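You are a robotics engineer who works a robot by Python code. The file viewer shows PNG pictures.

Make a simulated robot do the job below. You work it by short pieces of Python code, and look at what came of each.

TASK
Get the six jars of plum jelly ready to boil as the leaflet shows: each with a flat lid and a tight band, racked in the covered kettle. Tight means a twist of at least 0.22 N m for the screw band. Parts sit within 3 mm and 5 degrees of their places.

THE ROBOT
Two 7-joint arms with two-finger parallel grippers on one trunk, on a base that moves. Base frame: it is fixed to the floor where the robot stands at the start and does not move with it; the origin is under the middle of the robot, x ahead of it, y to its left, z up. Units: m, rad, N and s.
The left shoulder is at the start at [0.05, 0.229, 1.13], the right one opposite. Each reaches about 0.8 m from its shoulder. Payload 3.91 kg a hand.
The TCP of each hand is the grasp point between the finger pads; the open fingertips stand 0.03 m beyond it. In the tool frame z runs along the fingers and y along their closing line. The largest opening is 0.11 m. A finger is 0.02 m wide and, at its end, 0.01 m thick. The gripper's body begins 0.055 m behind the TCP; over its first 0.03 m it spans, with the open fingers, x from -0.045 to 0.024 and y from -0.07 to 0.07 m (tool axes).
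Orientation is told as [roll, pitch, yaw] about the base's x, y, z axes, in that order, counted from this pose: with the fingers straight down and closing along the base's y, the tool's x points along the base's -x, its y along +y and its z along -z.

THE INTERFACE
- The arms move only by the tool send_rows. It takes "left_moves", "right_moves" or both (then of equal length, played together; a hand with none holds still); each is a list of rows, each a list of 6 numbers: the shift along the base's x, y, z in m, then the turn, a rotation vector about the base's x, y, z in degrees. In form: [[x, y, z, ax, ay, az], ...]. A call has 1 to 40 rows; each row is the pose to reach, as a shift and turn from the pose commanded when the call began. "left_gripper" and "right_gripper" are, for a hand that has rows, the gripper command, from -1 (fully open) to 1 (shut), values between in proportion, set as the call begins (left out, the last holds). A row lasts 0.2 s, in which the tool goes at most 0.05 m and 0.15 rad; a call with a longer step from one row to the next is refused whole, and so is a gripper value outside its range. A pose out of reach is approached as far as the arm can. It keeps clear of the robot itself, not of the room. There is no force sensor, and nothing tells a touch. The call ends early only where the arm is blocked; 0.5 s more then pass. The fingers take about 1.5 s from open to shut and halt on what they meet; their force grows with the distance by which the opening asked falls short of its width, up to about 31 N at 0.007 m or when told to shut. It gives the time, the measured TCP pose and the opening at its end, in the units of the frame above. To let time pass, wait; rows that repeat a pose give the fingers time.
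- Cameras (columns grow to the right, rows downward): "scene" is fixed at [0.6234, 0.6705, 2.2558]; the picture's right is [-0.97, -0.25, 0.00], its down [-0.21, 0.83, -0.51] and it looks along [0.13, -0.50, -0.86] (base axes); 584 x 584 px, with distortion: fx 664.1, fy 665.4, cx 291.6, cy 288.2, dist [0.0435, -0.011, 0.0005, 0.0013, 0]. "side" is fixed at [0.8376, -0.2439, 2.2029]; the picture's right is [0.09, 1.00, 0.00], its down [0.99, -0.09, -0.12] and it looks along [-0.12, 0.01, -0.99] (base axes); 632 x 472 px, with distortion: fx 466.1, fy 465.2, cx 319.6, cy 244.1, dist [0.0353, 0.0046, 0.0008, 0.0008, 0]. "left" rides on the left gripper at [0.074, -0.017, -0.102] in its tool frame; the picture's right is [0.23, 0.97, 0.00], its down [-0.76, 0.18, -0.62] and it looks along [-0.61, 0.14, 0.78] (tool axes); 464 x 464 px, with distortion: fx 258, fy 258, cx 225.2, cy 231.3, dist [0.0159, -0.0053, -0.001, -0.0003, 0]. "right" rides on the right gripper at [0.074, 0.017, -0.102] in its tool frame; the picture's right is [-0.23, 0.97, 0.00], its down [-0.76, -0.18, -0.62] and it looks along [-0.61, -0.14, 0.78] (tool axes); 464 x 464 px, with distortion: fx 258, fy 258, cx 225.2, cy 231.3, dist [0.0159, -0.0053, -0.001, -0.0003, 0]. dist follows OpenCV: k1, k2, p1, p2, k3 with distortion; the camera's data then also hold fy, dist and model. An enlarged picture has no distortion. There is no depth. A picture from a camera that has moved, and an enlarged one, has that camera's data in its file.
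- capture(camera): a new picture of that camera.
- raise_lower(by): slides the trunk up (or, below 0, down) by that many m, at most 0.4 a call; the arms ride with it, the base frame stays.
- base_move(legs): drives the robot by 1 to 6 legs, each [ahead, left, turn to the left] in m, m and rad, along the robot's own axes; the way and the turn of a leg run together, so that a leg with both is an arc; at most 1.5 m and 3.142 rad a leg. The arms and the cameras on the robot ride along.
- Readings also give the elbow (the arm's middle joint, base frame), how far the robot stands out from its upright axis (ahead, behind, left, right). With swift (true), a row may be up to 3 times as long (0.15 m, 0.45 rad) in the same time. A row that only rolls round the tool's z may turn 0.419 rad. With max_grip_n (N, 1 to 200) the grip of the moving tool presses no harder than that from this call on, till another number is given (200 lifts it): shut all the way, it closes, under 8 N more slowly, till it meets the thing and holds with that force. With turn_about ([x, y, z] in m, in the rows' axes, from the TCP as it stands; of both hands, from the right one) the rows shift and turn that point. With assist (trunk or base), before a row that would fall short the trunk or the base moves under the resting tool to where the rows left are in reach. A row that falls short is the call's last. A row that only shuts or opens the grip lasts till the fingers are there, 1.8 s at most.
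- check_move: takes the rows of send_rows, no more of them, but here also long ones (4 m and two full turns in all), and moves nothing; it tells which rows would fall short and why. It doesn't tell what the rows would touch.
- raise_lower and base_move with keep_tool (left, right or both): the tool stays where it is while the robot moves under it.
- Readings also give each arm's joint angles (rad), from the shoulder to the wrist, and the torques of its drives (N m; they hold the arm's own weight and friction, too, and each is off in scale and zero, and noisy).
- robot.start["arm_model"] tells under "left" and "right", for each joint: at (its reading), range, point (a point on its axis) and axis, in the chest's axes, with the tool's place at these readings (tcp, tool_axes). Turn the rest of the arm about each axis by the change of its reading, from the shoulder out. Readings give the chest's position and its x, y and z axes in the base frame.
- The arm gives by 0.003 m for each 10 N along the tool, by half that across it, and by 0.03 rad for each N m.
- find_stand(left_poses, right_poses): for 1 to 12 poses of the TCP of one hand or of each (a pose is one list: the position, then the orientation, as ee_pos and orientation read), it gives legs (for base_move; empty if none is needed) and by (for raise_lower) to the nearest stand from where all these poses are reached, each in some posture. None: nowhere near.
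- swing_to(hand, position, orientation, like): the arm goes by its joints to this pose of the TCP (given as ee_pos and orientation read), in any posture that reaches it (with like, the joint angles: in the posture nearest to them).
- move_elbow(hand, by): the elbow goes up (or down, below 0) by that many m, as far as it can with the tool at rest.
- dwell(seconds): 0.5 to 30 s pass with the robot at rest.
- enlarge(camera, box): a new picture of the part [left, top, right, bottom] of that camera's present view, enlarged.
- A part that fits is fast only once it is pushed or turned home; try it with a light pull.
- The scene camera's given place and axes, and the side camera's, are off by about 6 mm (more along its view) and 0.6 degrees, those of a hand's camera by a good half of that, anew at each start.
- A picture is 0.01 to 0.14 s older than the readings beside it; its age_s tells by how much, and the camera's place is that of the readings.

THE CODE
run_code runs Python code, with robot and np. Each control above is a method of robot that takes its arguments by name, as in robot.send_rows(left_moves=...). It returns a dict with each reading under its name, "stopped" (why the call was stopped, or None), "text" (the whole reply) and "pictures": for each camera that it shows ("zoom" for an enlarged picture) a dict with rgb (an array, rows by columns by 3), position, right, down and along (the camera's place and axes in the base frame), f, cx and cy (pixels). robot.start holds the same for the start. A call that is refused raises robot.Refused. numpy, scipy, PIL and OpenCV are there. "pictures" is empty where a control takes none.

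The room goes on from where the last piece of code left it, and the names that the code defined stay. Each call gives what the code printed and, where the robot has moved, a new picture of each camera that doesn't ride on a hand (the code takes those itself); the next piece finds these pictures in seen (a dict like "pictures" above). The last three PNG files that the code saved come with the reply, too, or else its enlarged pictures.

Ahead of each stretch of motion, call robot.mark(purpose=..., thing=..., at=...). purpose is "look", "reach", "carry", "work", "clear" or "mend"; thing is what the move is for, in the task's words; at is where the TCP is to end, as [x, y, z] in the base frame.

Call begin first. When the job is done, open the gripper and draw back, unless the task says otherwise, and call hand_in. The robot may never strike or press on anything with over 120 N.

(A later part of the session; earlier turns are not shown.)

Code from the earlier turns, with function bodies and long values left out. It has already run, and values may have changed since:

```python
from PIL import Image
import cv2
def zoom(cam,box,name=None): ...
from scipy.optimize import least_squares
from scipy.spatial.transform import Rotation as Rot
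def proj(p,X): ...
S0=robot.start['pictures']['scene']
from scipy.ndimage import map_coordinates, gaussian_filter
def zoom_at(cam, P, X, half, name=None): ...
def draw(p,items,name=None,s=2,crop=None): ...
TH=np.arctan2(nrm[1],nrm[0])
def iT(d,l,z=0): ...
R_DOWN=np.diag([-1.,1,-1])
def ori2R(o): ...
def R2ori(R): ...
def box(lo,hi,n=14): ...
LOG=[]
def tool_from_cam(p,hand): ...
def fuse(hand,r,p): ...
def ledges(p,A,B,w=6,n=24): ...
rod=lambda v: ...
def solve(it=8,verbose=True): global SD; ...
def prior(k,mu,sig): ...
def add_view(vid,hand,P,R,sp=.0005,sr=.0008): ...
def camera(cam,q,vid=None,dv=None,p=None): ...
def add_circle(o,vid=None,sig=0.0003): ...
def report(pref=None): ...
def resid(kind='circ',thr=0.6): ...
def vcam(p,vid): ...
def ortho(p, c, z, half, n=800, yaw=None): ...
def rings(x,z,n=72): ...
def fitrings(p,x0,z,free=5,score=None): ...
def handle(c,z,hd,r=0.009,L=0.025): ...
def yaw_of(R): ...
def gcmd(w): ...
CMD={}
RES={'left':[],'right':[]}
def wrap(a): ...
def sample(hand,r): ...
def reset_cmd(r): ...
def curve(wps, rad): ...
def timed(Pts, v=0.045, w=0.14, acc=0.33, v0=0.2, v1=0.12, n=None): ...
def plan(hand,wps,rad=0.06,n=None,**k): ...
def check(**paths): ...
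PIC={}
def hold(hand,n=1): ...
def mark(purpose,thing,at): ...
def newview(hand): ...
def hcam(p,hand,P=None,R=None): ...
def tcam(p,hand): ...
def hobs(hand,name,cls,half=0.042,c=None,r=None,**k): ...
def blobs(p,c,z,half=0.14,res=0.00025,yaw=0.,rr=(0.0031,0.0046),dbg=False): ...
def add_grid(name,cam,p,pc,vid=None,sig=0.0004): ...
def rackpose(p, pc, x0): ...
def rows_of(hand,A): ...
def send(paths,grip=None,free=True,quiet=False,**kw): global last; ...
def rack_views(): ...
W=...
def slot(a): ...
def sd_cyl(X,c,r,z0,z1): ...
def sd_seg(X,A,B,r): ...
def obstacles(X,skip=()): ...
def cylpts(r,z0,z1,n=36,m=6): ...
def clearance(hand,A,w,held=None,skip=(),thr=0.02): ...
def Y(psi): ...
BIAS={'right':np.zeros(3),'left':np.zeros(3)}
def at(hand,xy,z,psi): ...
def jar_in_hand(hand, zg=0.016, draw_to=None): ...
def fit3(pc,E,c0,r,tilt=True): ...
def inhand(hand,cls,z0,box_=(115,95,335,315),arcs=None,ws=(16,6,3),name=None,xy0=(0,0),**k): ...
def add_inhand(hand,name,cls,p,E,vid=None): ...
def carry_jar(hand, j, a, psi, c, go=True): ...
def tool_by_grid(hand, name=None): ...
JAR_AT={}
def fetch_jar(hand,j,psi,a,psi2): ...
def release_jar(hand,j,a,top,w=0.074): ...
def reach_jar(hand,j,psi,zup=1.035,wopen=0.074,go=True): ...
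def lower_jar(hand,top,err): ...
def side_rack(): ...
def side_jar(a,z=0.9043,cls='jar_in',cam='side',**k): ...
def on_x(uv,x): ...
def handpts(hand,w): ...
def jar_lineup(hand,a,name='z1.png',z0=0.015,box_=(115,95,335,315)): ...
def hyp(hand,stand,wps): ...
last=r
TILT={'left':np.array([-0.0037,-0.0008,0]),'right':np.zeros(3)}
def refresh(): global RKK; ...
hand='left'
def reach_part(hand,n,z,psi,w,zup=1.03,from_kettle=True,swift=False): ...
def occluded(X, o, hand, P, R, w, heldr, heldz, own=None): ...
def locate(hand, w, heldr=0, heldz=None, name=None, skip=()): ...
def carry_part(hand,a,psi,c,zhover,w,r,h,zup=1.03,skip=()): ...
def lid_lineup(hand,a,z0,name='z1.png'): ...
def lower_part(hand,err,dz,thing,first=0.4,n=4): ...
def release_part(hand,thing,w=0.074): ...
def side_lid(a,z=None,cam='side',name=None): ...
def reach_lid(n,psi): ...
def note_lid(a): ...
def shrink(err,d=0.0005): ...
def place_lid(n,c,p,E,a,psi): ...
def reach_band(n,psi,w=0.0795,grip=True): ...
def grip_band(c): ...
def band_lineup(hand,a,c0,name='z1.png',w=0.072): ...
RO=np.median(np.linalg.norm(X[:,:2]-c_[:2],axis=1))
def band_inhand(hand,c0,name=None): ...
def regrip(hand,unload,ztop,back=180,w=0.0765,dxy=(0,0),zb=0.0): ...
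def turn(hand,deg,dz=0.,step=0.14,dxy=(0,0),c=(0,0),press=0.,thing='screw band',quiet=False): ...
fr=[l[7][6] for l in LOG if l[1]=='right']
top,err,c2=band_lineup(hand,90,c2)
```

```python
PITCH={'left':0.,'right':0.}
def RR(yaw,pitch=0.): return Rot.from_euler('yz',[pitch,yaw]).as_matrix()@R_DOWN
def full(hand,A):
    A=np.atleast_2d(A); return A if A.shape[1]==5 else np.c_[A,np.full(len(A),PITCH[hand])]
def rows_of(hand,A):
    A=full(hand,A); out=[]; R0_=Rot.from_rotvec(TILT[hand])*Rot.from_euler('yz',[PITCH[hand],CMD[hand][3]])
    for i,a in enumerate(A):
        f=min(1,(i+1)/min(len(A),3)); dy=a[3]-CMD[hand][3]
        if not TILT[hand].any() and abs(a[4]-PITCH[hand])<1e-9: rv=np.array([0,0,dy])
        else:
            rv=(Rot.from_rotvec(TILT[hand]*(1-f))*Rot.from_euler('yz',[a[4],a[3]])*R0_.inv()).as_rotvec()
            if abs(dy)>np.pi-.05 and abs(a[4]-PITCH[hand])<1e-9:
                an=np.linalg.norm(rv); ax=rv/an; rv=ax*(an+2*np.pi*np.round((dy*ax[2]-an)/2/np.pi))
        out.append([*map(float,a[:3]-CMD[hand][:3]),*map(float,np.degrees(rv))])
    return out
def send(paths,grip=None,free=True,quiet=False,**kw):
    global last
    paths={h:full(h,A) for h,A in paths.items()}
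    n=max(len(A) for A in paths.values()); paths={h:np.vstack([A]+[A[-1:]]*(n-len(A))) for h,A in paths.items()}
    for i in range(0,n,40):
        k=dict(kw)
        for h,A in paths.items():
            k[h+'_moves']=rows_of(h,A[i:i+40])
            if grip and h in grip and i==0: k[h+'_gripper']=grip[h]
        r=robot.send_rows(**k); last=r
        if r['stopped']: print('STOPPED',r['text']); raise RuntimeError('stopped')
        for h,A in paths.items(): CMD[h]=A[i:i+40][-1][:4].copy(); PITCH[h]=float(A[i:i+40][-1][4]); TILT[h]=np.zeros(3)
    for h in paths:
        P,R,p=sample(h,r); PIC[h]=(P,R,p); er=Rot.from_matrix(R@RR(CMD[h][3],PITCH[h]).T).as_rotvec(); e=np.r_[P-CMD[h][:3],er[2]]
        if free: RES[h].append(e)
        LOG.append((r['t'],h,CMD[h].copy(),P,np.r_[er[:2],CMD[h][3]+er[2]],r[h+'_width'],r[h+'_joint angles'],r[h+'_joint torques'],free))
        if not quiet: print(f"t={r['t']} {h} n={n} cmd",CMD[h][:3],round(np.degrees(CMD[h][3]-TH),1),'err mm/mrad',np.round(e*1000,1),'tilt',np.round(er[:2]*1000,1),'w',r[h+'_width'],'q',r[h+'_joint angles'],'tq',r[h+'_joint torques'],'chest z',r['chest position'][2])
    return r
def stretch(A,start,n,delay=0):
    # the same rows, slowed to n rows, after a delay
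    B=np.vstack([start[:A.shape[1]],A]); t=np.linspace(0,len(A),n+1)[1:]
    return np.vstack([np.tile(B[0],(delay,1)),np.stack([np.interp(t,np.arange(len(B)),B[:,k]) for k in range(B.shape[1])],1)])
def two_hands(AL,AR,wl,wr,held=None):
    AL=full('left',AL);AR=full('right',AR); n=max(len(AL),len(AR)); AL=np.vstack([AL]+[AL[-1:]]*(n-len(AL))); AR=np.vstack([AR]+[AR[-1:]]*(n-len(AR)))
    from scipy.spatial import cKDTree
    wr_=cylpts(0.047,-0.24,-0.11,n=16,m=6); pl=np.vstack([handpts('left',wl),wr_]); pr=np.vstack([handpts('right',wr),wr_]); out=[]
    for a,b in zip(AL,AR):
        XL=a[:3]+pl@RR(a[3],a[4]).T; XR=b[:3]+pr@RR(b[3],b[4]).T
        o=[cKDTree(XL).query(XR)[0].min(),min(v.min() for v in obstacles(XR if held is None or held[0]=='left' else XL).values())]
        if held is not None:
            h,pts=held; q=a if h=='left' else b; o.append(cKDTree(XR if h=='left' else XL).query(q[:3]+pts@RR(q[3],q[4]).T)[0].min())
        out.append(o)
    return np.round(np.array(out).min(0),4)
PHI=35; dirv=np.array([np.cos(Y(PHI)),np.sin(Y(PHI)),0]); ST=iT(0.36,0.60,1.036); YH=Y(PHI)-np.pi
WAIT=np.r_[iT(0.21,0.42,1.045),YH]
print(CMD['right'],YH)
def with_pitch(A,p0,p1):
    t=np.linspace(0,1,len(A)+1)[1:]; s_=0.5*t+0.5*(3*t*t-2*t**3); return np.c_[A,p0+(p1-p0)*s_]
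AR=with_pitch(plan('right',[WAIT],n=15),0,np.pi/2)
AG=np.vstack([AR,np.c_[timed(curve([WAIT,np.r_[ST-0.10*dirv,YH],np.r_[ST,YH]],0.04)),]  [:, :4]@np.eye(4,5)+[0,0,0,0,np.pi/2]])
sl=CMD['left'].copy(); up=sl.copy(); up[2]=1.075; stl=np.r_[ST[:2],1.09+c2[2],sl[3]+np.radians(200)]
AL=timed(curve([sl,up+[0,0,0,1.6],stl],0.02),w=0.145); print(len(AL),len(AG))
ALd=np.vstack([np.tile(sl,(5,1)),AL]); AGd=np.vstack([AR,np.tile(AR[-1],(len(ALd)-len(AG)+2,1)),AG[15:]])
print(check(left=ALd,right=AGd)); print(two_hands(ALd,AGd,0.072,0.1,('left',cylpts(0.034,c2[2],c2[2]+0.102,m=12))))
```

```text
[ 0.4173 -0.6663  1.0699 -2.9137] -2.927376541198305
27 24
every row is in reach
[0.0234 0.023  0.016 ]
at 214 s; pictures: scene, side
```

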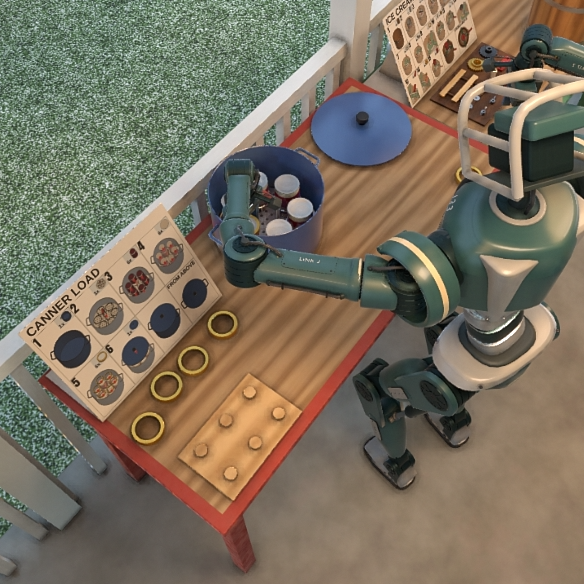

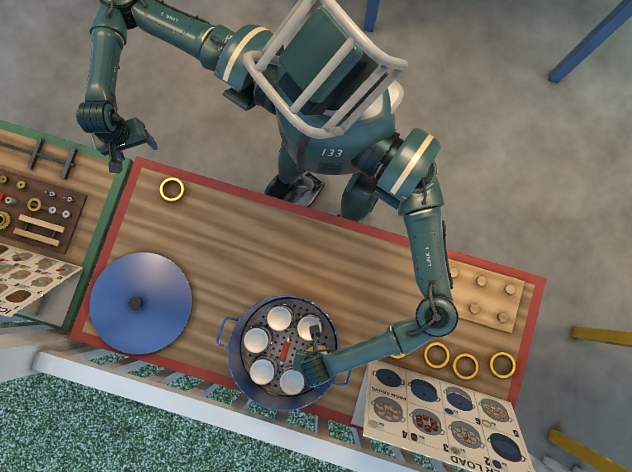

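```python
import inspect
p=robot.capture(camera='scene')['pictures']['scene']; Image.fromarray(p['rgb']).resize((1000,1000),Image.BICUBIC).save('a1.png')
p=robot.capture(camera='side')['pictures']['side']; Image.fromarray(p['rgb']).resize((1264,944),Image.BICUBIC).save('a2.png')
p=robot.capture(camera='left')['pictures']['left']; Image.fromarray(p['rgb']).resize((928,928),Image.BICUBIC).save('a3.png')
print(last['text'])
```

```text
t: 214.1
left_ee_pos: [0.9966, -0.2704, 0.9168]
left_orientation: [-0.007, -0.011, -0.302]
left_width: 0.0721
left_joint angles: [1.538, 0.813, -1.806, 1.4, -1.552, 1.3, -2.159]
left_joint torques: [5.14, 0.73, 0.6, 0.08, -0.16, 0.07, 0.04]
left_elbow: [0.8948, 0.0023, 1.1829]
right_ee_pos: [0.4166, -0.6665, 1.0694]
right_orientation: [-0.001, 0.002, -2.914]
right_width: 0.0763
right_joint angles: [1.593, 1.503, -1.367, 2.112, -1.449, 1.763, -0.304]
right_joint torques: [6.42, 0.18, 4.16, -0.29, 0.03, 0.0, 0.02]
right_elbow: [0.1273, -0.6246, 1.2015]
left joints allow a turn about the tool's z of: [0.698, -5.061]
trunk travel left (down, up): [-0.415, 0.088]
robot x, y, heading: [0.3996, -0.1584, -0.696]
stands out: [0.578, 0.295, 0.507, 0.6]
chest position: [0.3997, -0.1557, 1.1946]
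chest axes: [[0.7664, -0.6423, 0.0016], [0.6423, 0.7664, 0.0009], [-0.0018, 0.0003, 1.0]]
at 214 s; pictures: a1.png, a2.png, a3.png
```

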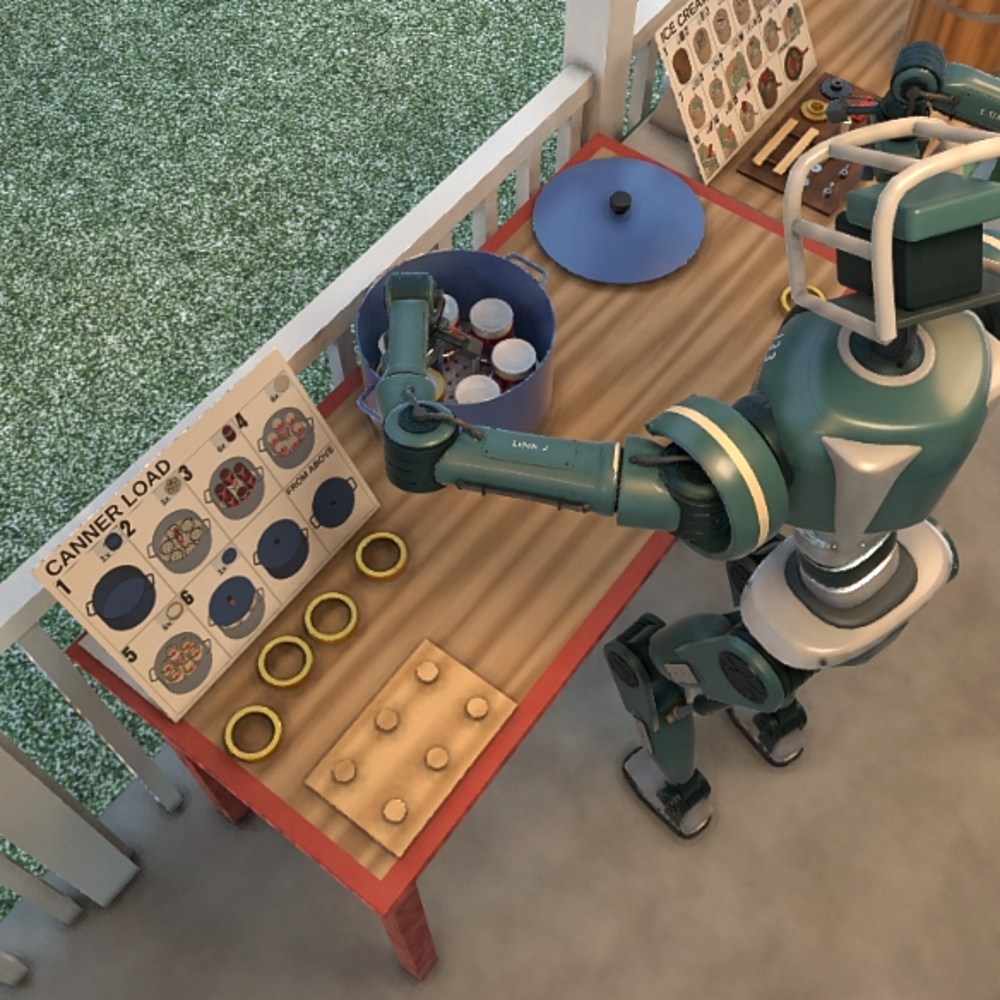

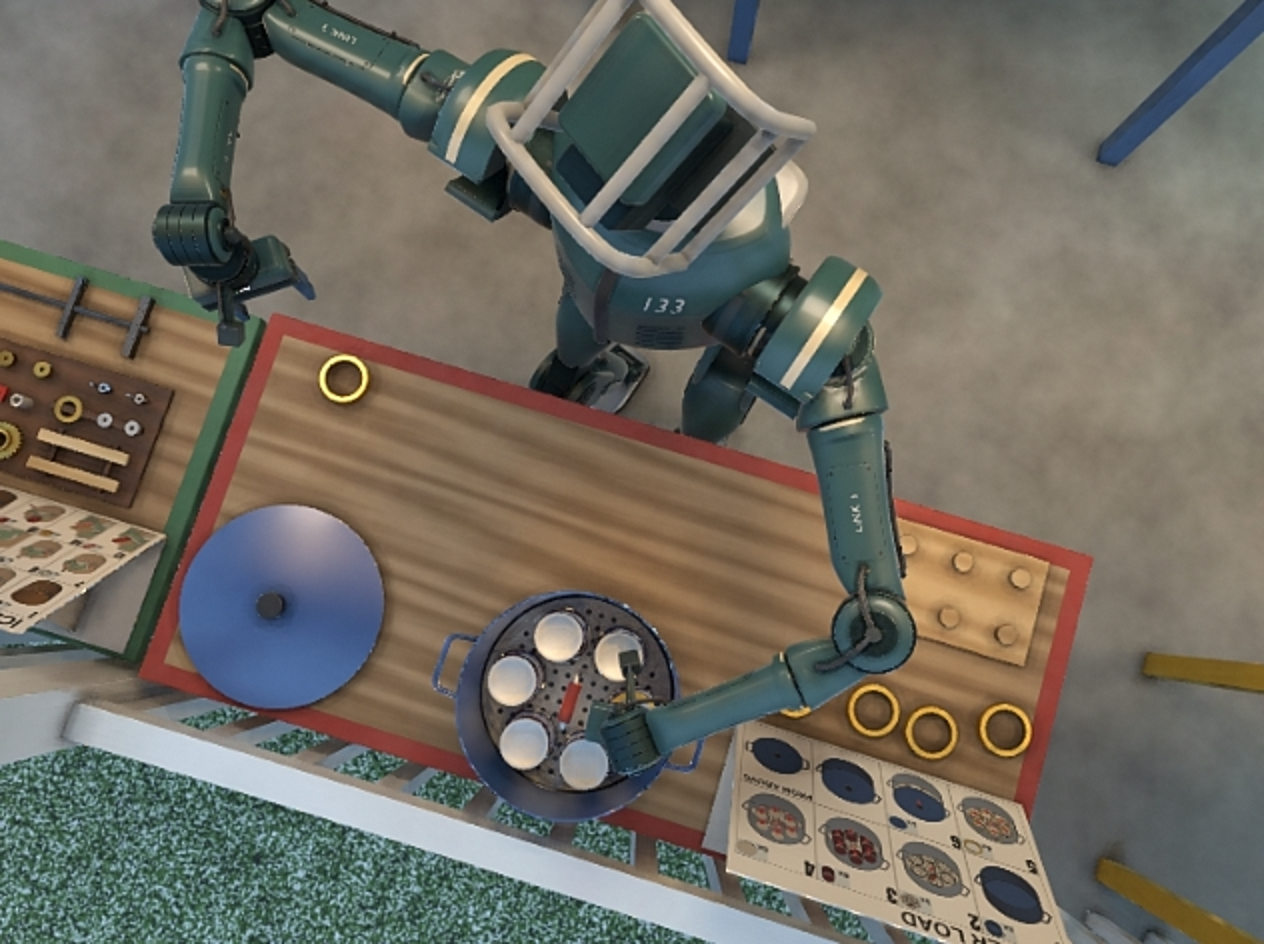

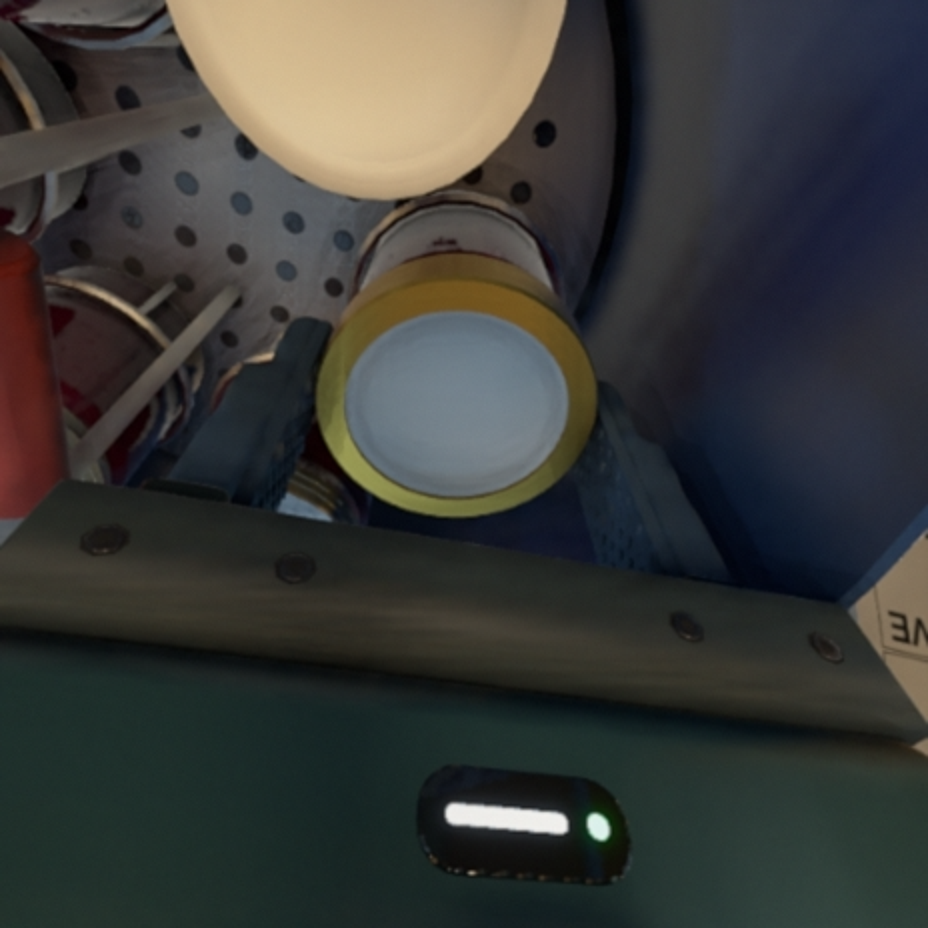

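```python
BIAS['right']=np.zeros(3)
s0=CMD['left'].copy(); zt=0.9174+0.012
n=8; f=np.linspace(0,1,n+1)[1:]; f=3*f*f-2*f**3
A=np.array([s0+[-0.0003*t,-0.0012*min(1,2*t),(zt-s0[2])*t,0] for t in f]); A=np.vstack([np.tile(s0,(len(AR)-n,1)),A])
print(two_hands(A,AR,0.072,0.10)); print(check(left=A,right=AR))
mark('reach','jar of plum jelly',AR[-1]); r=send({'left':A,'right':AR},grip={'right':gcmd(0.10)},free=False)
xt,c=band_inhand('left',np.array([0.0009,0.0001,0.0093]))
Image.fromarray(PIC['left'][2]['rgb']).resize((928,928),Image.BICUBIC).save('a1.png'); Image.fromarray(PIC['right'][2]['rgb']).resize((928,928),Image.BICUBIC).save('a2.png')
Image.fromarray(robot.capture(camera='scene')['pictures']['scene']['rgb']).resize((1000,1000),Image.BICUBIC).save('a3.png')
```

```text
[0.2055 0.1251]
every row is in reach
t=217.5 left n=15 cmd [ 0.9971 -0.27    0.9294] 5.0 err mm/mrad [ 0.4  0.2 -1.5  1.1] tilt [-2.4 -4.2] w 0.0721 q [1.555, 0.819, -1.801, 1.412, -1.546, 1.328, -2.161] tq [17.44, 0.53, 7.38, -0.36, 0.02, 0.11, 0.2] chest z 1.197
t=217.5 right n=15 cmd [ 0.6965 -0.4541  1.045 ] -145.0 err mm/mrad [-0.1 -0.9  0.4  1.5] tilt [-0.2  2.7] w 0.1002 q [0.375, 0.799, -0.822, 2.262, -2.88, 0.278, 0.557] tq [7.29, 4.49, 3.24, 4.15, -0.11, -0.89, 0.06] chest z 1.197
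band in hand mm [0.94 0.1  9.16] 0.062 | free [ 1.13 -0.03  8.76  7.15  5.08] 75 60
at 217 s; pictures: scene, side, a1.png, a2.png, a3.png
```

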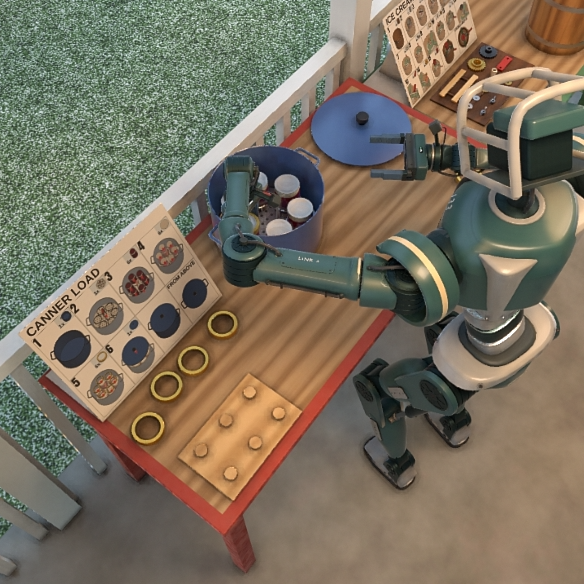

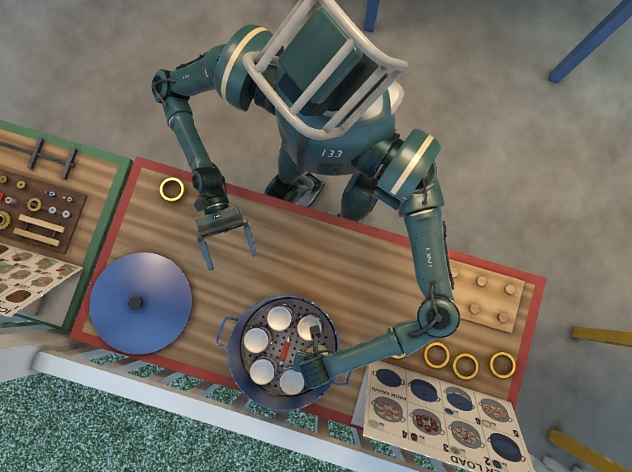

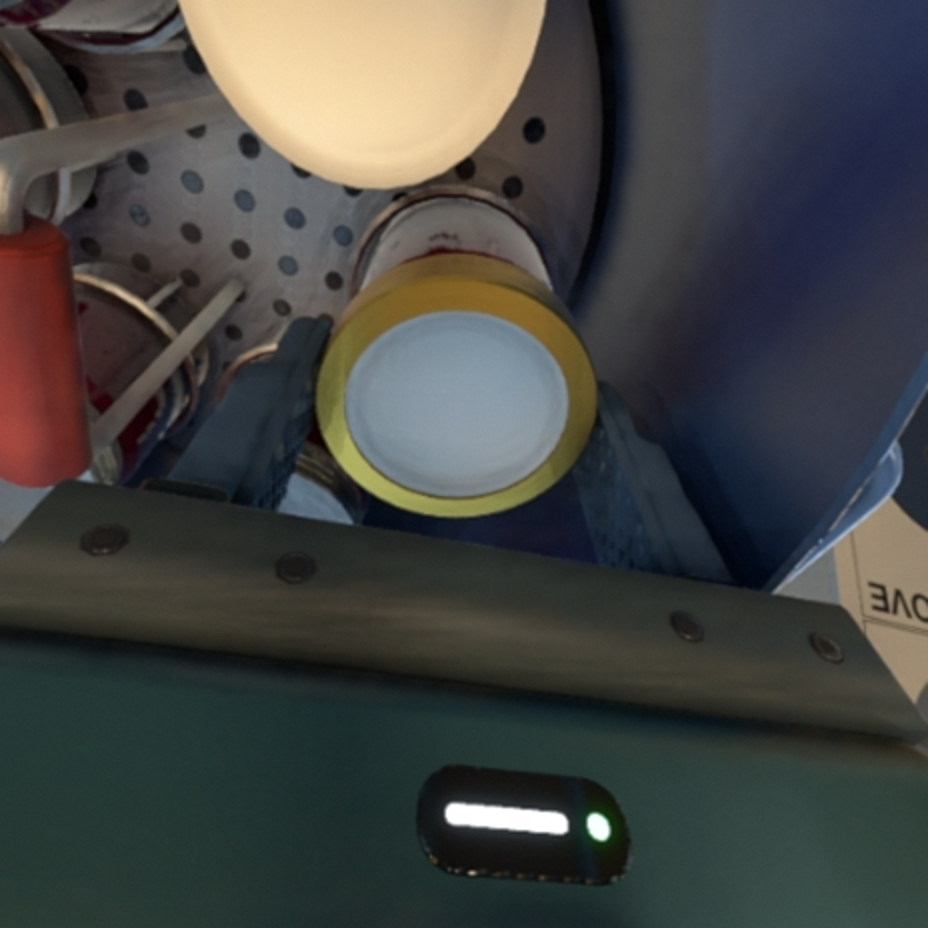

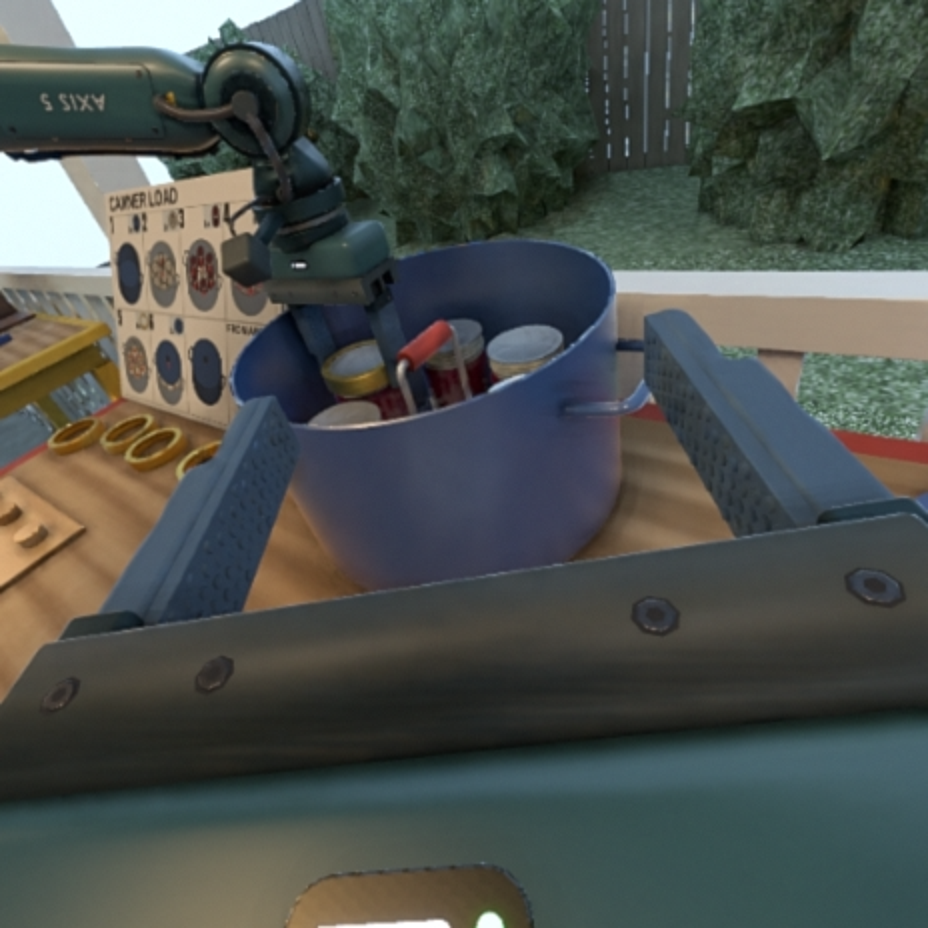

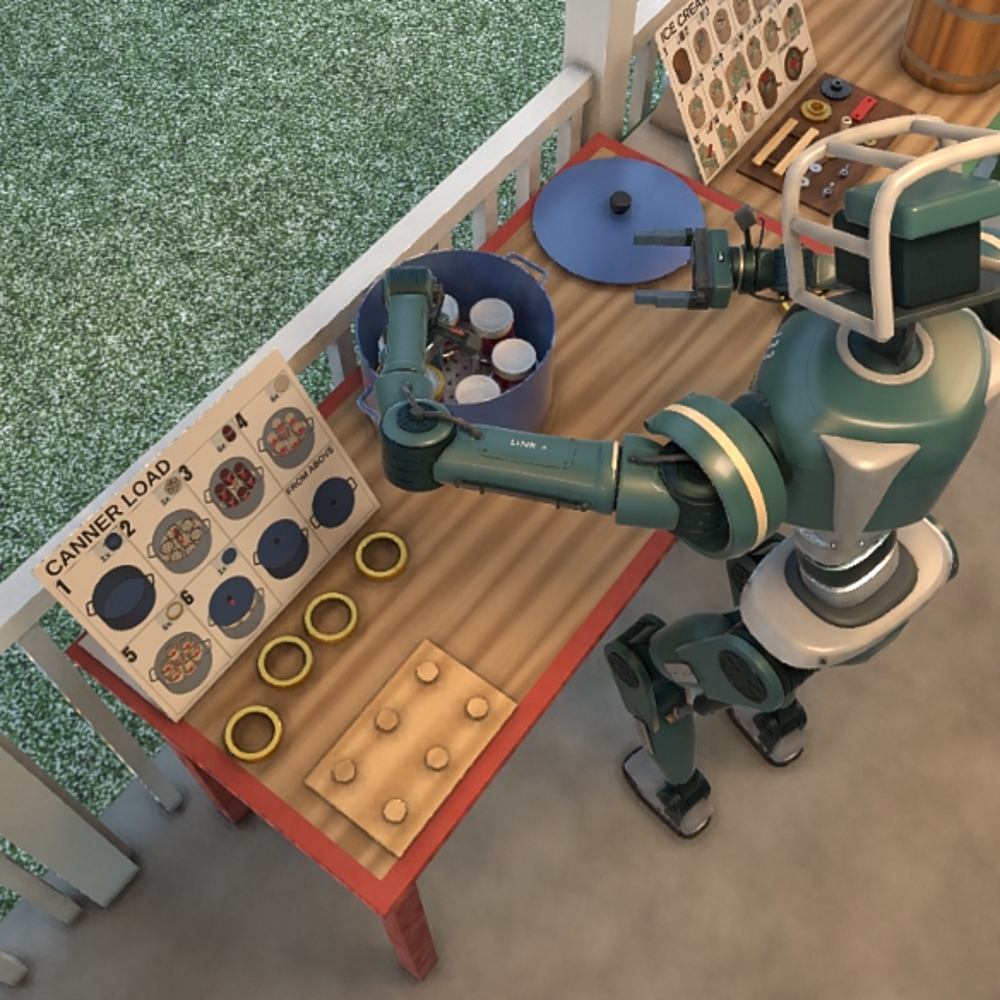

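```python
JARPTS=lambda c: np.vstack([cylpts(0.0362,c[2],c[2]+0.016,m=2),cylpts(0.034,c[2]+0.016,c[2]+0.1025,m=10)])+[c[0],c[1],0]
SAG=0.0015
def to_station(c,psi,unload=0.,lag=4):
    s0=CMD['left'].copy(); e=np.r_[ST[:2]-(ori2R([0,0,Y(psi)])@np.r_[c[:2],0])[:2],1.09+c[2]+SAG,Y(psi)]; dy=e[3]-s0[3]
    w1=s0.copy(); w1[2]=0.975; w2=s0.copy(); w2[2]=e[2]-0.004; L=np.linalg.norm((e-s0)[:2]); w2[3]+=dy*0.115/(0.115+L)
    AL=plan('left',[w1,w2,e],rad=[0.01,0.04],v0=0.1,v1=0.15,w=0.147)
    g=np.r_[ST-BIAS['right'],YH]; m=np.r_[ST-0.10*dirv,YH]; m[2]=g[2]+0.002
    B=plan('right',[m,g],rad=0.05,v=0.035,v0=0.15,v1=0.08); n=len(AL)+lag
    AR_=np.vstack([np.tile(CMD['right'],(max(n-len(B),0),1)),B,B[-1:]])
    return AL,AR_,e
jn=JAR_AT[90]; JAR_OUT=W['jars'].pop(jn)
AL,AR_,e=to_station(c,125); print(len(AL),len(AR_)); print(two_hands(AL,AR_,0.072,0.10,('left',JARPTS(c)))); print(clearance('left',AL,0.072,JARPTS(c))); print(check(left=AL,right=AR_)); print(np.round(AL,4)); print(np.round(AR_,4))
```

```text
19 24
[0.0139 0.0231 0.016 ]
{('hand', 'kettle'): (0.0038, 0.929), ('held', 'table'): (0.0191, 0.929), ('held', 'kettle'): (0.0197, 0.971), ('held', 'jar1'): (0.0196, 0.932), ('held', 'jar2b'): (0.0173, 0.932)}
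every row is in reach
[[ 0.9971 -0.27    0.9405 -0.3094]
 [ 0.9971 -0.27    0.9652 -0.3093]
 [ 0.9971 -0.27    0.9883 -0.1968]
 [ 0.9971 -0.27    1.005  -0.0562]
 [ 0.9971 -0.27    1.0216  0.0844]
 [ 0.9971 -0.27    1.0383  0.2251]
 [ 0.9971 -0.27    1.0549  0.3657]
 [ 0.996  -0.2709  1.0701  0.5063]
 [ 0.9923 -0.2739  1.082   0.6469]
 [ 0.9862 -0.2789  1.0905  0.7876]
 [ 0.9775 -0.2858  1.0958  0.9282]
 [ 0.9666 -0.2947  1.098   1.0688]
 [ 0.9544 -0.3046  1.0985  1.2094]
 [ 0.9421 -0.3145  1.099   1.3501]
 [ 0.9302 -0.3242  1.0995  1.4875]
 [ 0.9202 -0.3322  1.1     1.6019]
 [ 0.9126 -0.3384  1.1003  1.6895]
 [ 0.9073 -0.3427  1.1005  1.7506]
 [ 0.9043 -0.3451  1.1007  1.785 ]]
[[ 0.6965 -0.4541  1.045  -2.9274]
 [ 0.6965 -0.4541  1.045  -2.9274]
 [ 0.6965 -0.4541  1.045  -2.9274]
 [ 0.6965 -0.4541  1.045  -2.9274]
 [ 0.6965 -0.4541  1.045  -2.9274]
 [ 0.6965 -0.4541  1.045  -2.9274]
 [ 0.6965 -0.4541  1.045  -2.9274]
 [ 0.6965 -0.4541  1.045  -2.9274]
 [ 0.6965 -0.4541  1.045  -2.9274]
 [ 0.6965 -0.4541  1.045  -2.9274]
 [ 0.6965 -0.4541  1.045  -2.9274]
 [ 0.6965 -0.4541  1.045  -2.9274]
 [ 0.7041 -0.4482  1.0445 -2.9274]
 [ 0.7192 -0.4363  1.0436 -2.9274]
 [ 0.7417 -0.4185  1.0421 -2.9274]
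 [ 0.7668 -0.3987  1.0405 -2.9274]
 [ 0.7932 -0.3807  1.0391 -2.9274]
 [ 0.8219 -0.3668  1.0379 -2.9274]
 [ 0.8492 -0.3582  1.0371 -2.9274]
 [ 0.8714 -0.3532  1.0367 -2.9274]
 [ 0.8881 -0.3496  1.0363 -2.9274]
 [ 0.8991 -0.3472  1.0361 -2.9274]
 [ 0.9044 -0.3461  1.036  -2.9274]
 [ 0.9044 -0.3461  1.036  -2.9274]]
at 217 s; pictures: scene, side
```

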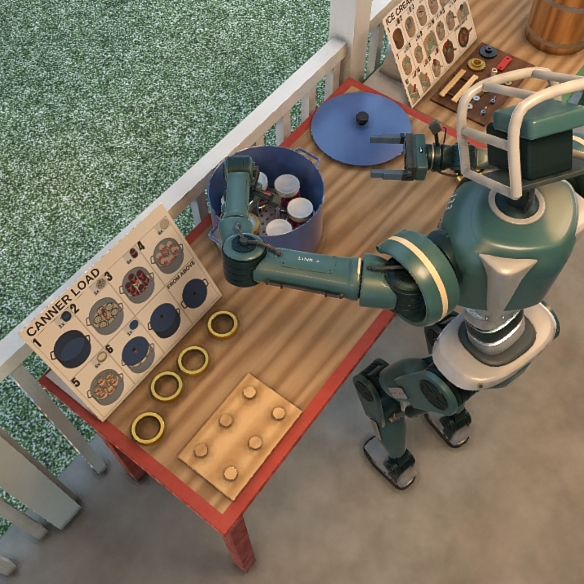

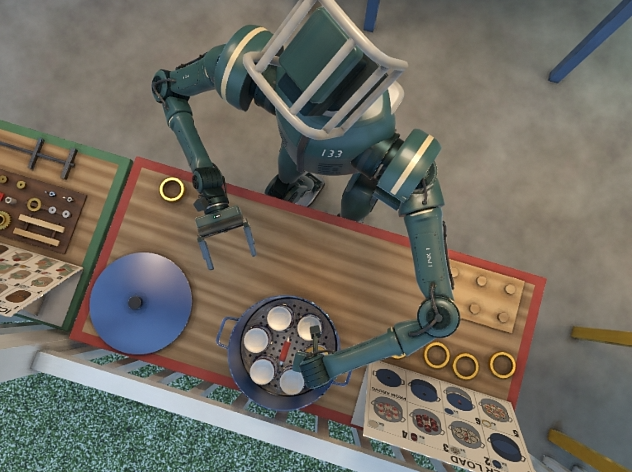

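```python
mark('carry','jar of plum jelly',e); r=send({'left':AL,'right':AR_})
xt,c=band_inhand('left',c)
Image.fromarray(PIC['left'][2]['rgb']).resize((928,928),Image.BICUBIC).save('a1.png'); Image.fromarray(PIC['right'][2]['rgb']).resize((928,928),Image.BICUBIC).save('a2.png')
zoom_at('scene',S0,ST,0.16,'a3.png')
PL,RL=PIC['left'][:2]; PR,RR_=PIC['right'][:2]
for z in (c[2],c[2]+0.054,c[2]+0.1): print(np.round(RR_.T@(PL+RL@np.r_[c[:2],z]-PR)*1000,2))
```

```text
t=222.6 left n=24 cmd [ 0.9043 -0.3451  1.1007] 125.0 err mm/mrad [-0.1  0.3 -0.5 -3. ] tilt [-0.2  0.9] w 0.0721 q [1.913, 0.628, -1.772, 1.518, -1.295, 1.59, 0.202] tq [16.94, 0.38, 7.43, -1.82, 0.03, -0.05, 0.12] chest z 1.1951
t=222.6 right n=24 cmd [ 0.9044 -0.3461  1.036 ] -145.0 err mm/mrad [ 1.3 -1.6 -0.2  2.9] tilt [ 2.4 -4.4] w 0.1002 q [0.447, -0.145, -0.723, 1.581, -2.669, 0.442, -0.239] tq [9.57, -7.75, 1.13, 5.64, 0.06, -1.02, 0.04] chest z 1.1951
band in hand mm [0.84 0.25 9.47] 0.074 | free [ 1.23 -0.02  8.69 13.33  7.82] 75 60
[54.98 -2.34 -0.84]
[ 0.98 -2.26 -1.15]
[-45.02  -2.2   -1.41]
at 223 s; pictures: scene, side, a1.png, a2.png, a3.png
```

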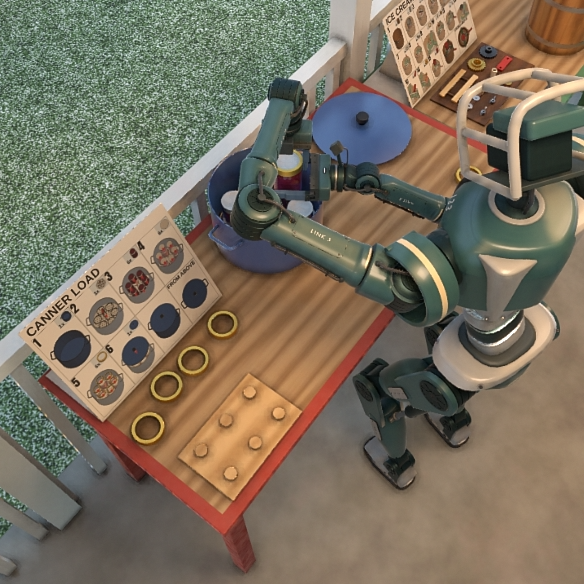

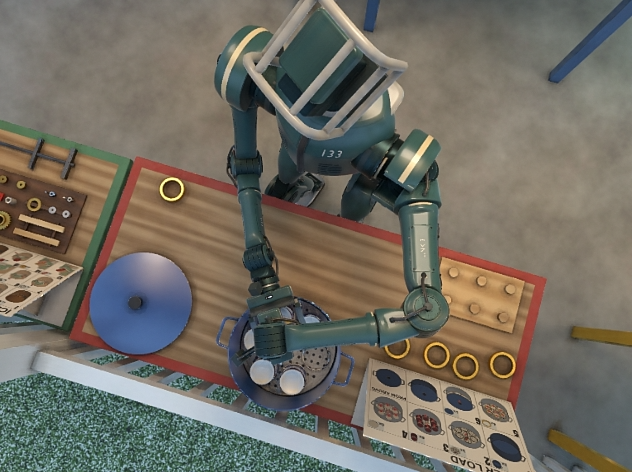

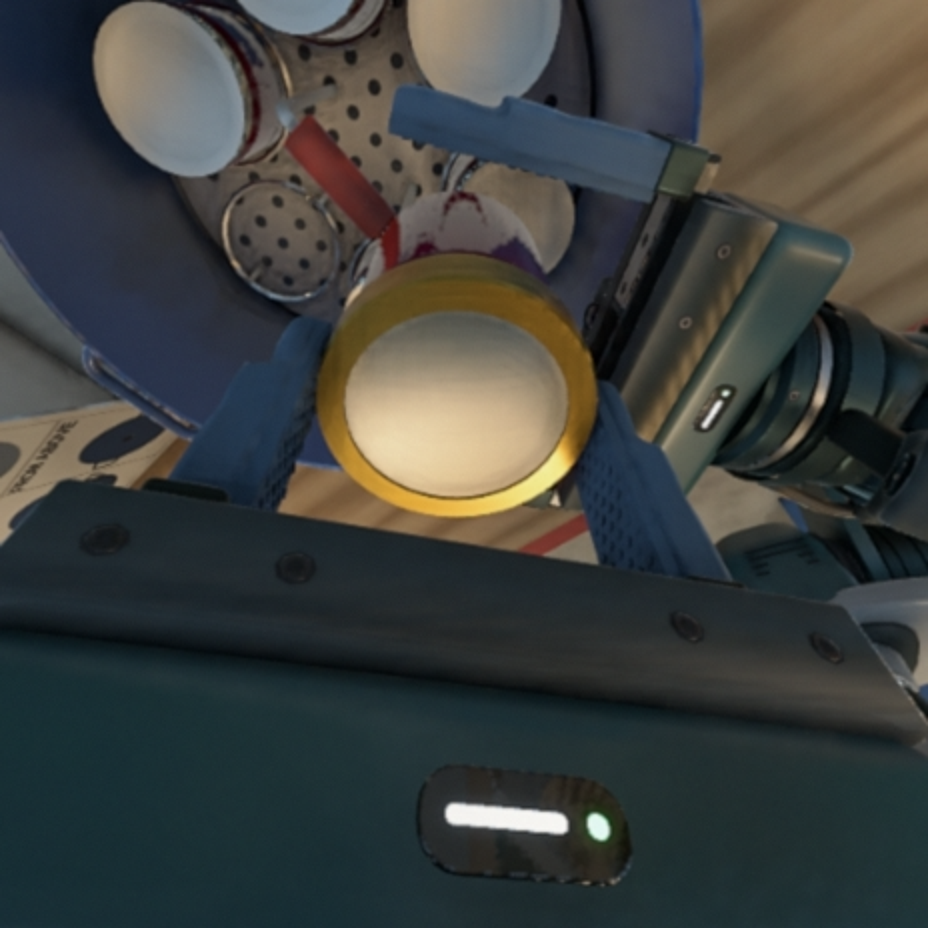

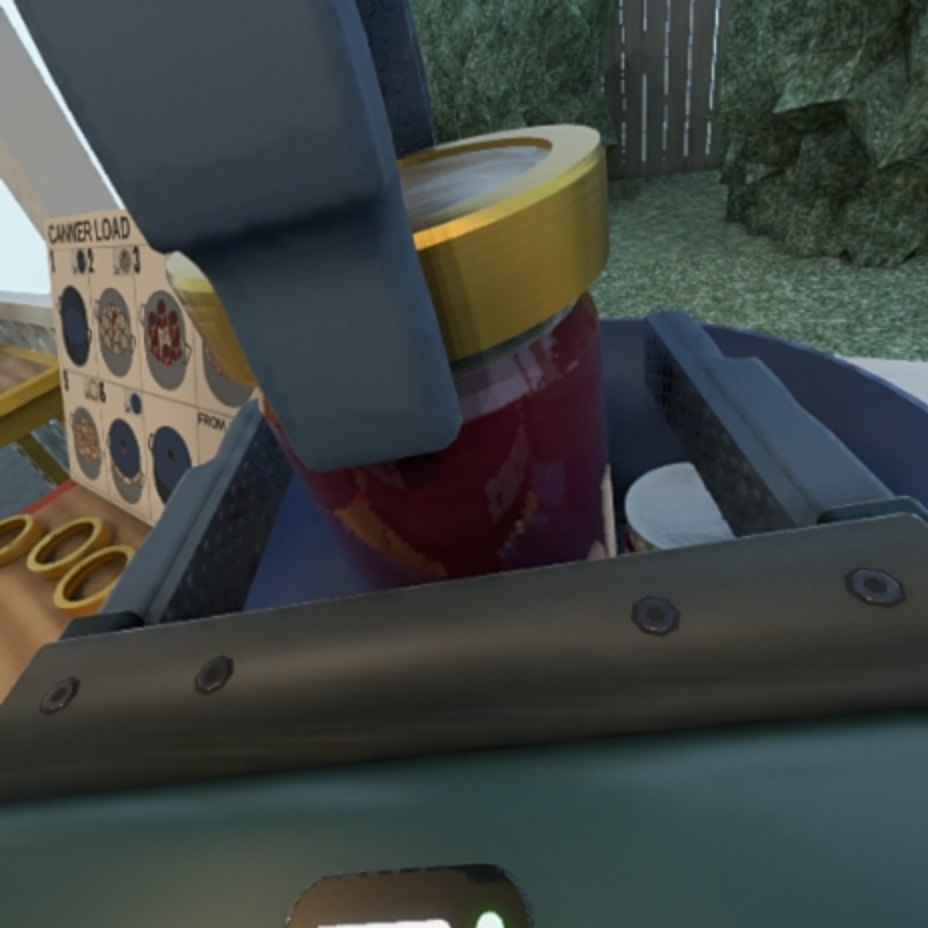

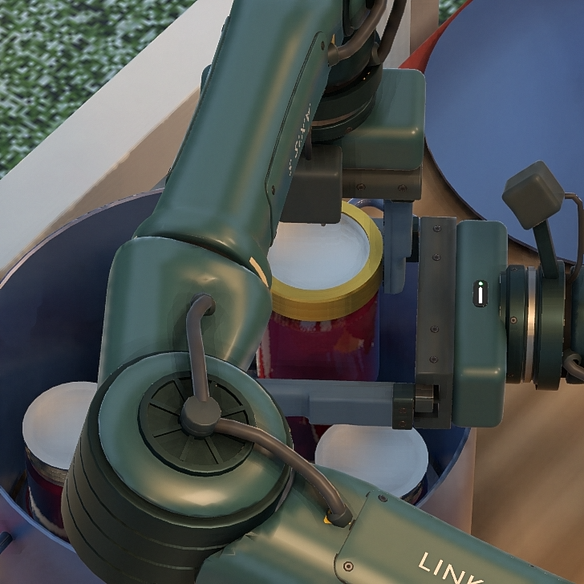

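```python
def jar_lines(pc,o,ax,r,z0,z1,n=25):
    # silhouette lines of a cylinder (top centre o, axis ax downward)
    d=pc['position']-o; d=d-(d@ax)*ax; L=np.linalg.norm(d); d/=L; s_=np.cross(ax,d); a=np.arccos(r/L)
    return [o+np.linspace(z0,z1,n)[:,None]*ax+r*(np.cos(a)*d+k*np.sin(a)*s_) for k in (-1,1)]
def ring3(o,ax,r,n=90):
    a=np.cross(ax,[0.3,1,0.2]); a/=np.linalg.norm(a); b=np.cross(ax,a); t=np.linspace(0,2*np.pi,n,endpoint=False); return o+r*(np.cos(t)[:,None]*a+np.sin(t)[:,None]*b)
def show_jar(hand_top,c,name='a1.png',box_=(70,40,340,310)):
    hh='right' if hand_top=='left' else 'left'
    PL,RL=PIC[hand_top][:2]; o=PL+RL@c; ax=RL[:,2]; p=zoom(hh,list(box_)); pc=hcam(p,hh)
    draw(pc,[np.vstack([ring3(o,ax,RO),ring3(o,ax,0.0288),ring3(o+0.016*ax,ax,RO)]),np.vstack(jar_lines(pc,o,ax,0.034,0.025,0.1))],name); return pc
pc=show_jar('left',c); print(pc['rgb'].shape)
```

```text
(464, 464, 3)
at 223 s; pictures: a1.png
```

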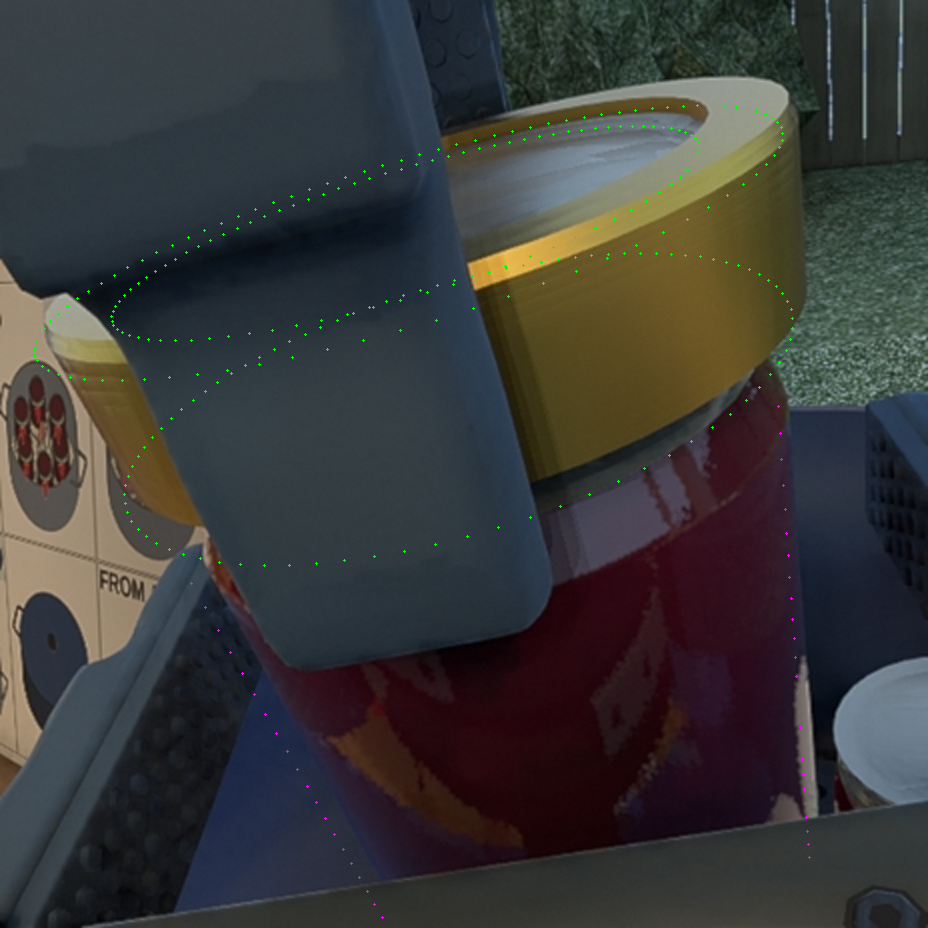

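```python
def edge_along(im,U,N,w,minmag=4):
    s=np.arange(-w,w+.01,.25); out=[]; idx=[]; H,W_=im.shape[:2]
    for k,(u_,nn) in enumerate(zip(U,N)):
        P=u_+s[:,None]*nn
        if P.min()<1 or P[:,0].max()>W_-2 or P[:,1].max()>H-2: continue
        v=map_coordinates(im,[P[:,1],P[:,0]],order=1); m=-(v[4:]-v[:-4]); i=np.argmax(m)
        if i<2 or i>len(m)-3 or m[i]<minmag: continue
        j=np.arange(max(i-4,0),min(i+5,len(m))); ww=np.clip(m[j]-0.6*m[i],0,None); out.append(u_+nn*(s[2:-2][j]@ww/ww.sum())); idx.append(k)
    return np.array(out).reshape(-1,2),np.array(idx,int)
def jar_in_holder(c,top='left',name='a1.png',q0=None,ws=(24,8,4),box_=(70,40,340,310)):
    hh='right' if top=='left' else 'left'; PL,RL=PIC[top][:2]; PR,RR_=PIC[hh][:2]
    o0=RR_.T@(PL+RL@c-PR); ax0=RR_.T@RL[:,2]; p=zoom(hh,list(box_)); pc=tcam(p,hh); f_=pc['rgb'].astype(float); sm=f_.sum(2)+30
    yel=gaussian_filter(300*(f_[...,0]+f_[...,1]-2*f_[...,2])/sm,0.9); ye2=gaussian_filter(300*(f_[...,0]-f_[...,2])/sm,0.9); red=gaussian_filter(300*(2*f_[...,0]-f_[...,1]-f_[...,2])/sm,1.2)
    FP=(PL+np.vstack([box([-.012,.035,-.06],[.012,.052,.032],12)*[1,k,1] for k in(-1,1)])@RL.T-PR)@RR_
    def feats(q):
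        o=o0+q[:3]; ax=ax0+[0,q[3],q[4]]; ax=ax/np.linalg.norm(ax); d=pc['position']-o; d-=(d@ax)*ax; d/=np.linalg.norm(d); s_=np.cross(ax,d); t=np.radians(np.linspace(-66,66,50))
        return [(X,im) for X,im in [(l,ye2) for l in jar_lines(pc,o,ax,RO,0.003,0.014,14)]+[(o+0.016*ax+RO*(np.cos(t)[:,None]*d+np.sin(t)[:,None]*s_),ye2)]+[(l,red) for l in jar_lines(pc,o,ax,0.034,0.028,0.085,24)]],o,ax
    q=np.zeros(5) if q0 is None else np.r_[q0,0,0]
    mask=np.zeros(f_.shape[:2],np.uint8)
    for half in np.split(FP,2):
        if np.linalg.norm(half.mean(0)-pc['position'])<np.linalg.norm(o0-pc['position'])+0.005: cv2.fillConvexPoly(mask,cv2.convexHull(np.round(proj(pc,half)+(proj(pc,o0+q[:3])-proj(pc,o0))).astype(np.int32)),1)
    for w in ws:
        F,o,ax=feats(q); obs=[]; ctr=proj(pc,o+0.008*ax)[0]
        for k,(X,im) in enumerate(F):
            U=proj(pc,X); T_=np.gradient(U,axis=0); N=np.c_[T_[:,1],-T_[:,0]]; N/=np.linalg.norm(N,axis=1,keepdims=True)
            inn=proj(pc,o+((X-o)@ax)[:,None]*ax) if k!=2 else proj(pc,X-0.005*ax); N*=np.sign(np.sum(N*(U-inn),1))[:,None]
            E,idx=edge_along(im,U,N,w); ok=np.array([not mask[int(e_[1]),int(e_[0])] for e_ in E],bool); obs.append((E[ok],idx[ok],N[idx[ok]]))
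        def f(q):
            F,_,_=feats(q); return np.concatenate([np.sum((proj(pc,X)[idx]-E)*N,1) for (X,_),(E,idx,N) in zip(F,obs)]+[q[3:]/0.01])
        s_=least_squares(f,q,x_scale=[.001]*3+[.01]*2,loss='cauchy',f_scale=max(w/6,0.6)); q=s_.x
    F,o,ax=feats(q); print('edges',[len(x[0]) for x in obs],'corr mm/mrad',np.round(q*1000,2),'med',round(np.median(np.abs(s_.fun)),2),'| top',np.round(o*1000,2),'axis',np.round(ax*1000,1))
    m=o+ax*(-o[0]/ax[0]); print('jar at the holder\'s pads mm',np.round(m*1000,2))
    if name:
        qq=dict(pc); im=pc['rgb'].copy()
        for E,_,_ in obs:
            for e_ in E: cv2.circle(im,(int(round(e_[0])),int(round(e_[1]))),1,(255,0,0),-1)
        qq['rgb']=im; draw(qq,[np.vstack([ring3(o,ax,RO),ring3(o,ax,0.0288),ring3(o+0.016*ax,ax,RO)]),np.vstack(jar_lines(pc,o,ax,0.034,0.025,0.1))],name)
    return m,q
m,q=jar_in_holder(c)
```

```text
edges [12, 0, 23, 17, 9] corr mm/mrad [ 2.6   1.92  2.15 -6.37 25.37] med 0.33 | top [57.59 -0.41  1.31] axis [-999.8   -5.    19.6]
jar at the holder's pads mm [ 0.   -0.7   2.44]
at 223 s; pictures: a1.png
```

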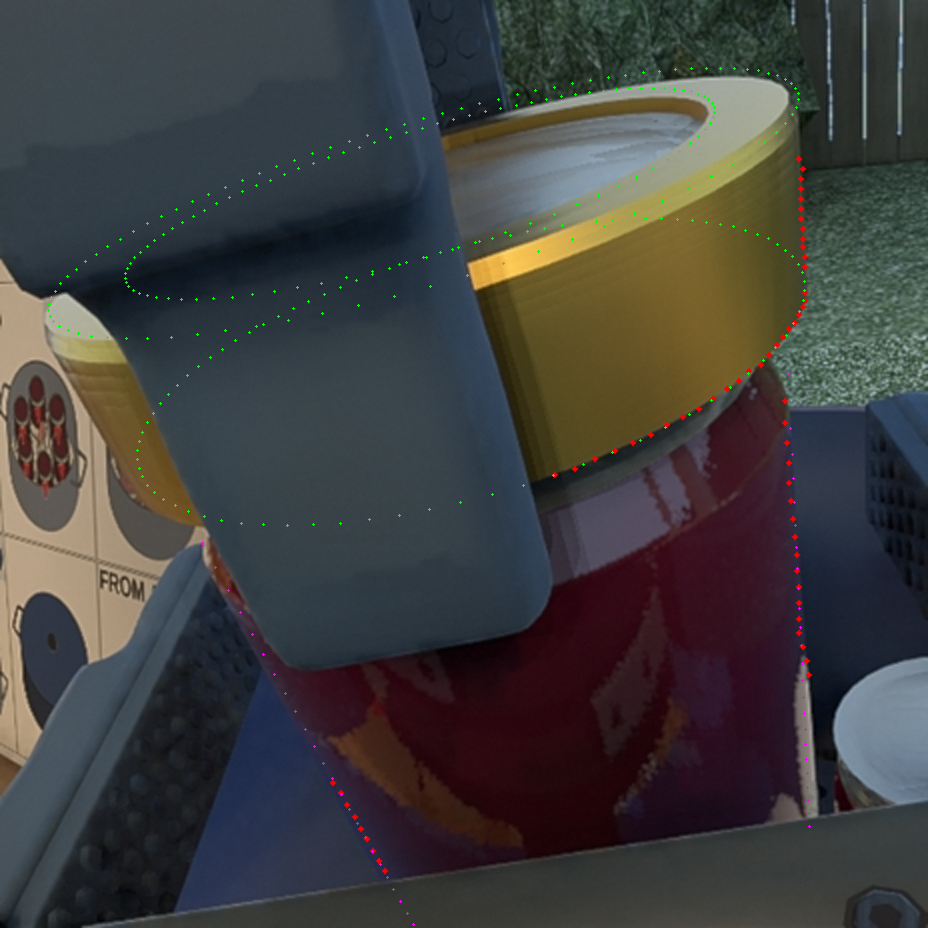

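```python
mark('work','jar of plum jelly',CMD['right']); r=send({'right':hold('right')},grip={'right':1},free=False,max_grip_n=200)
print(r['right_width'],r['left_width'],r['left_joint torques'],r['left_ee_pos'],r['left_orientation'])
PIC['left']=sample('left',r); xt,c=band_inhand('left',c); m,q=jar_in_holder(c,q0=q[:3],ws=(12,6,4))
```

```text
t=223.9 right n=1 cmd [ 0.9044 -0.3461  1.036 ] -145.0 err mm/mrad [ 1.2 -1.5 -0.6  2.2] tilt [ 3.  -5.1] w 0.0678 q [0.447, -0.145, -0.723, 1.58, -2.667, 0.438, -0.239] tq [10.2, -6.93, 1.36, 5.01, 0.05, -1.1, 0.02] chest z 1.1951
0.0678 0.0721 [16.76, -0.02, 7.35, -1.43, 0.22, 0.1, 0.1] [0.9041, -0.3442, 1.1004] [0.001, 0.002, 1.782]
band in hand mm [0.83 0.25 9.49] 0.069 | free [ 1.21 -0.02  8.72 13.05  7.48] 75 60
edges [13, 0, 22, 9, 12] corr mm/mrad [ 1.97  1.76  2.32 10.26  9.05] med 0.28 | top [57.21 -0.29  1.81] axis [-999.9   14.2    2.6]
jar at the holder's pads mm [0.   0.52 1.96]
at 224 s; pictures: scene, side, a1.png
```

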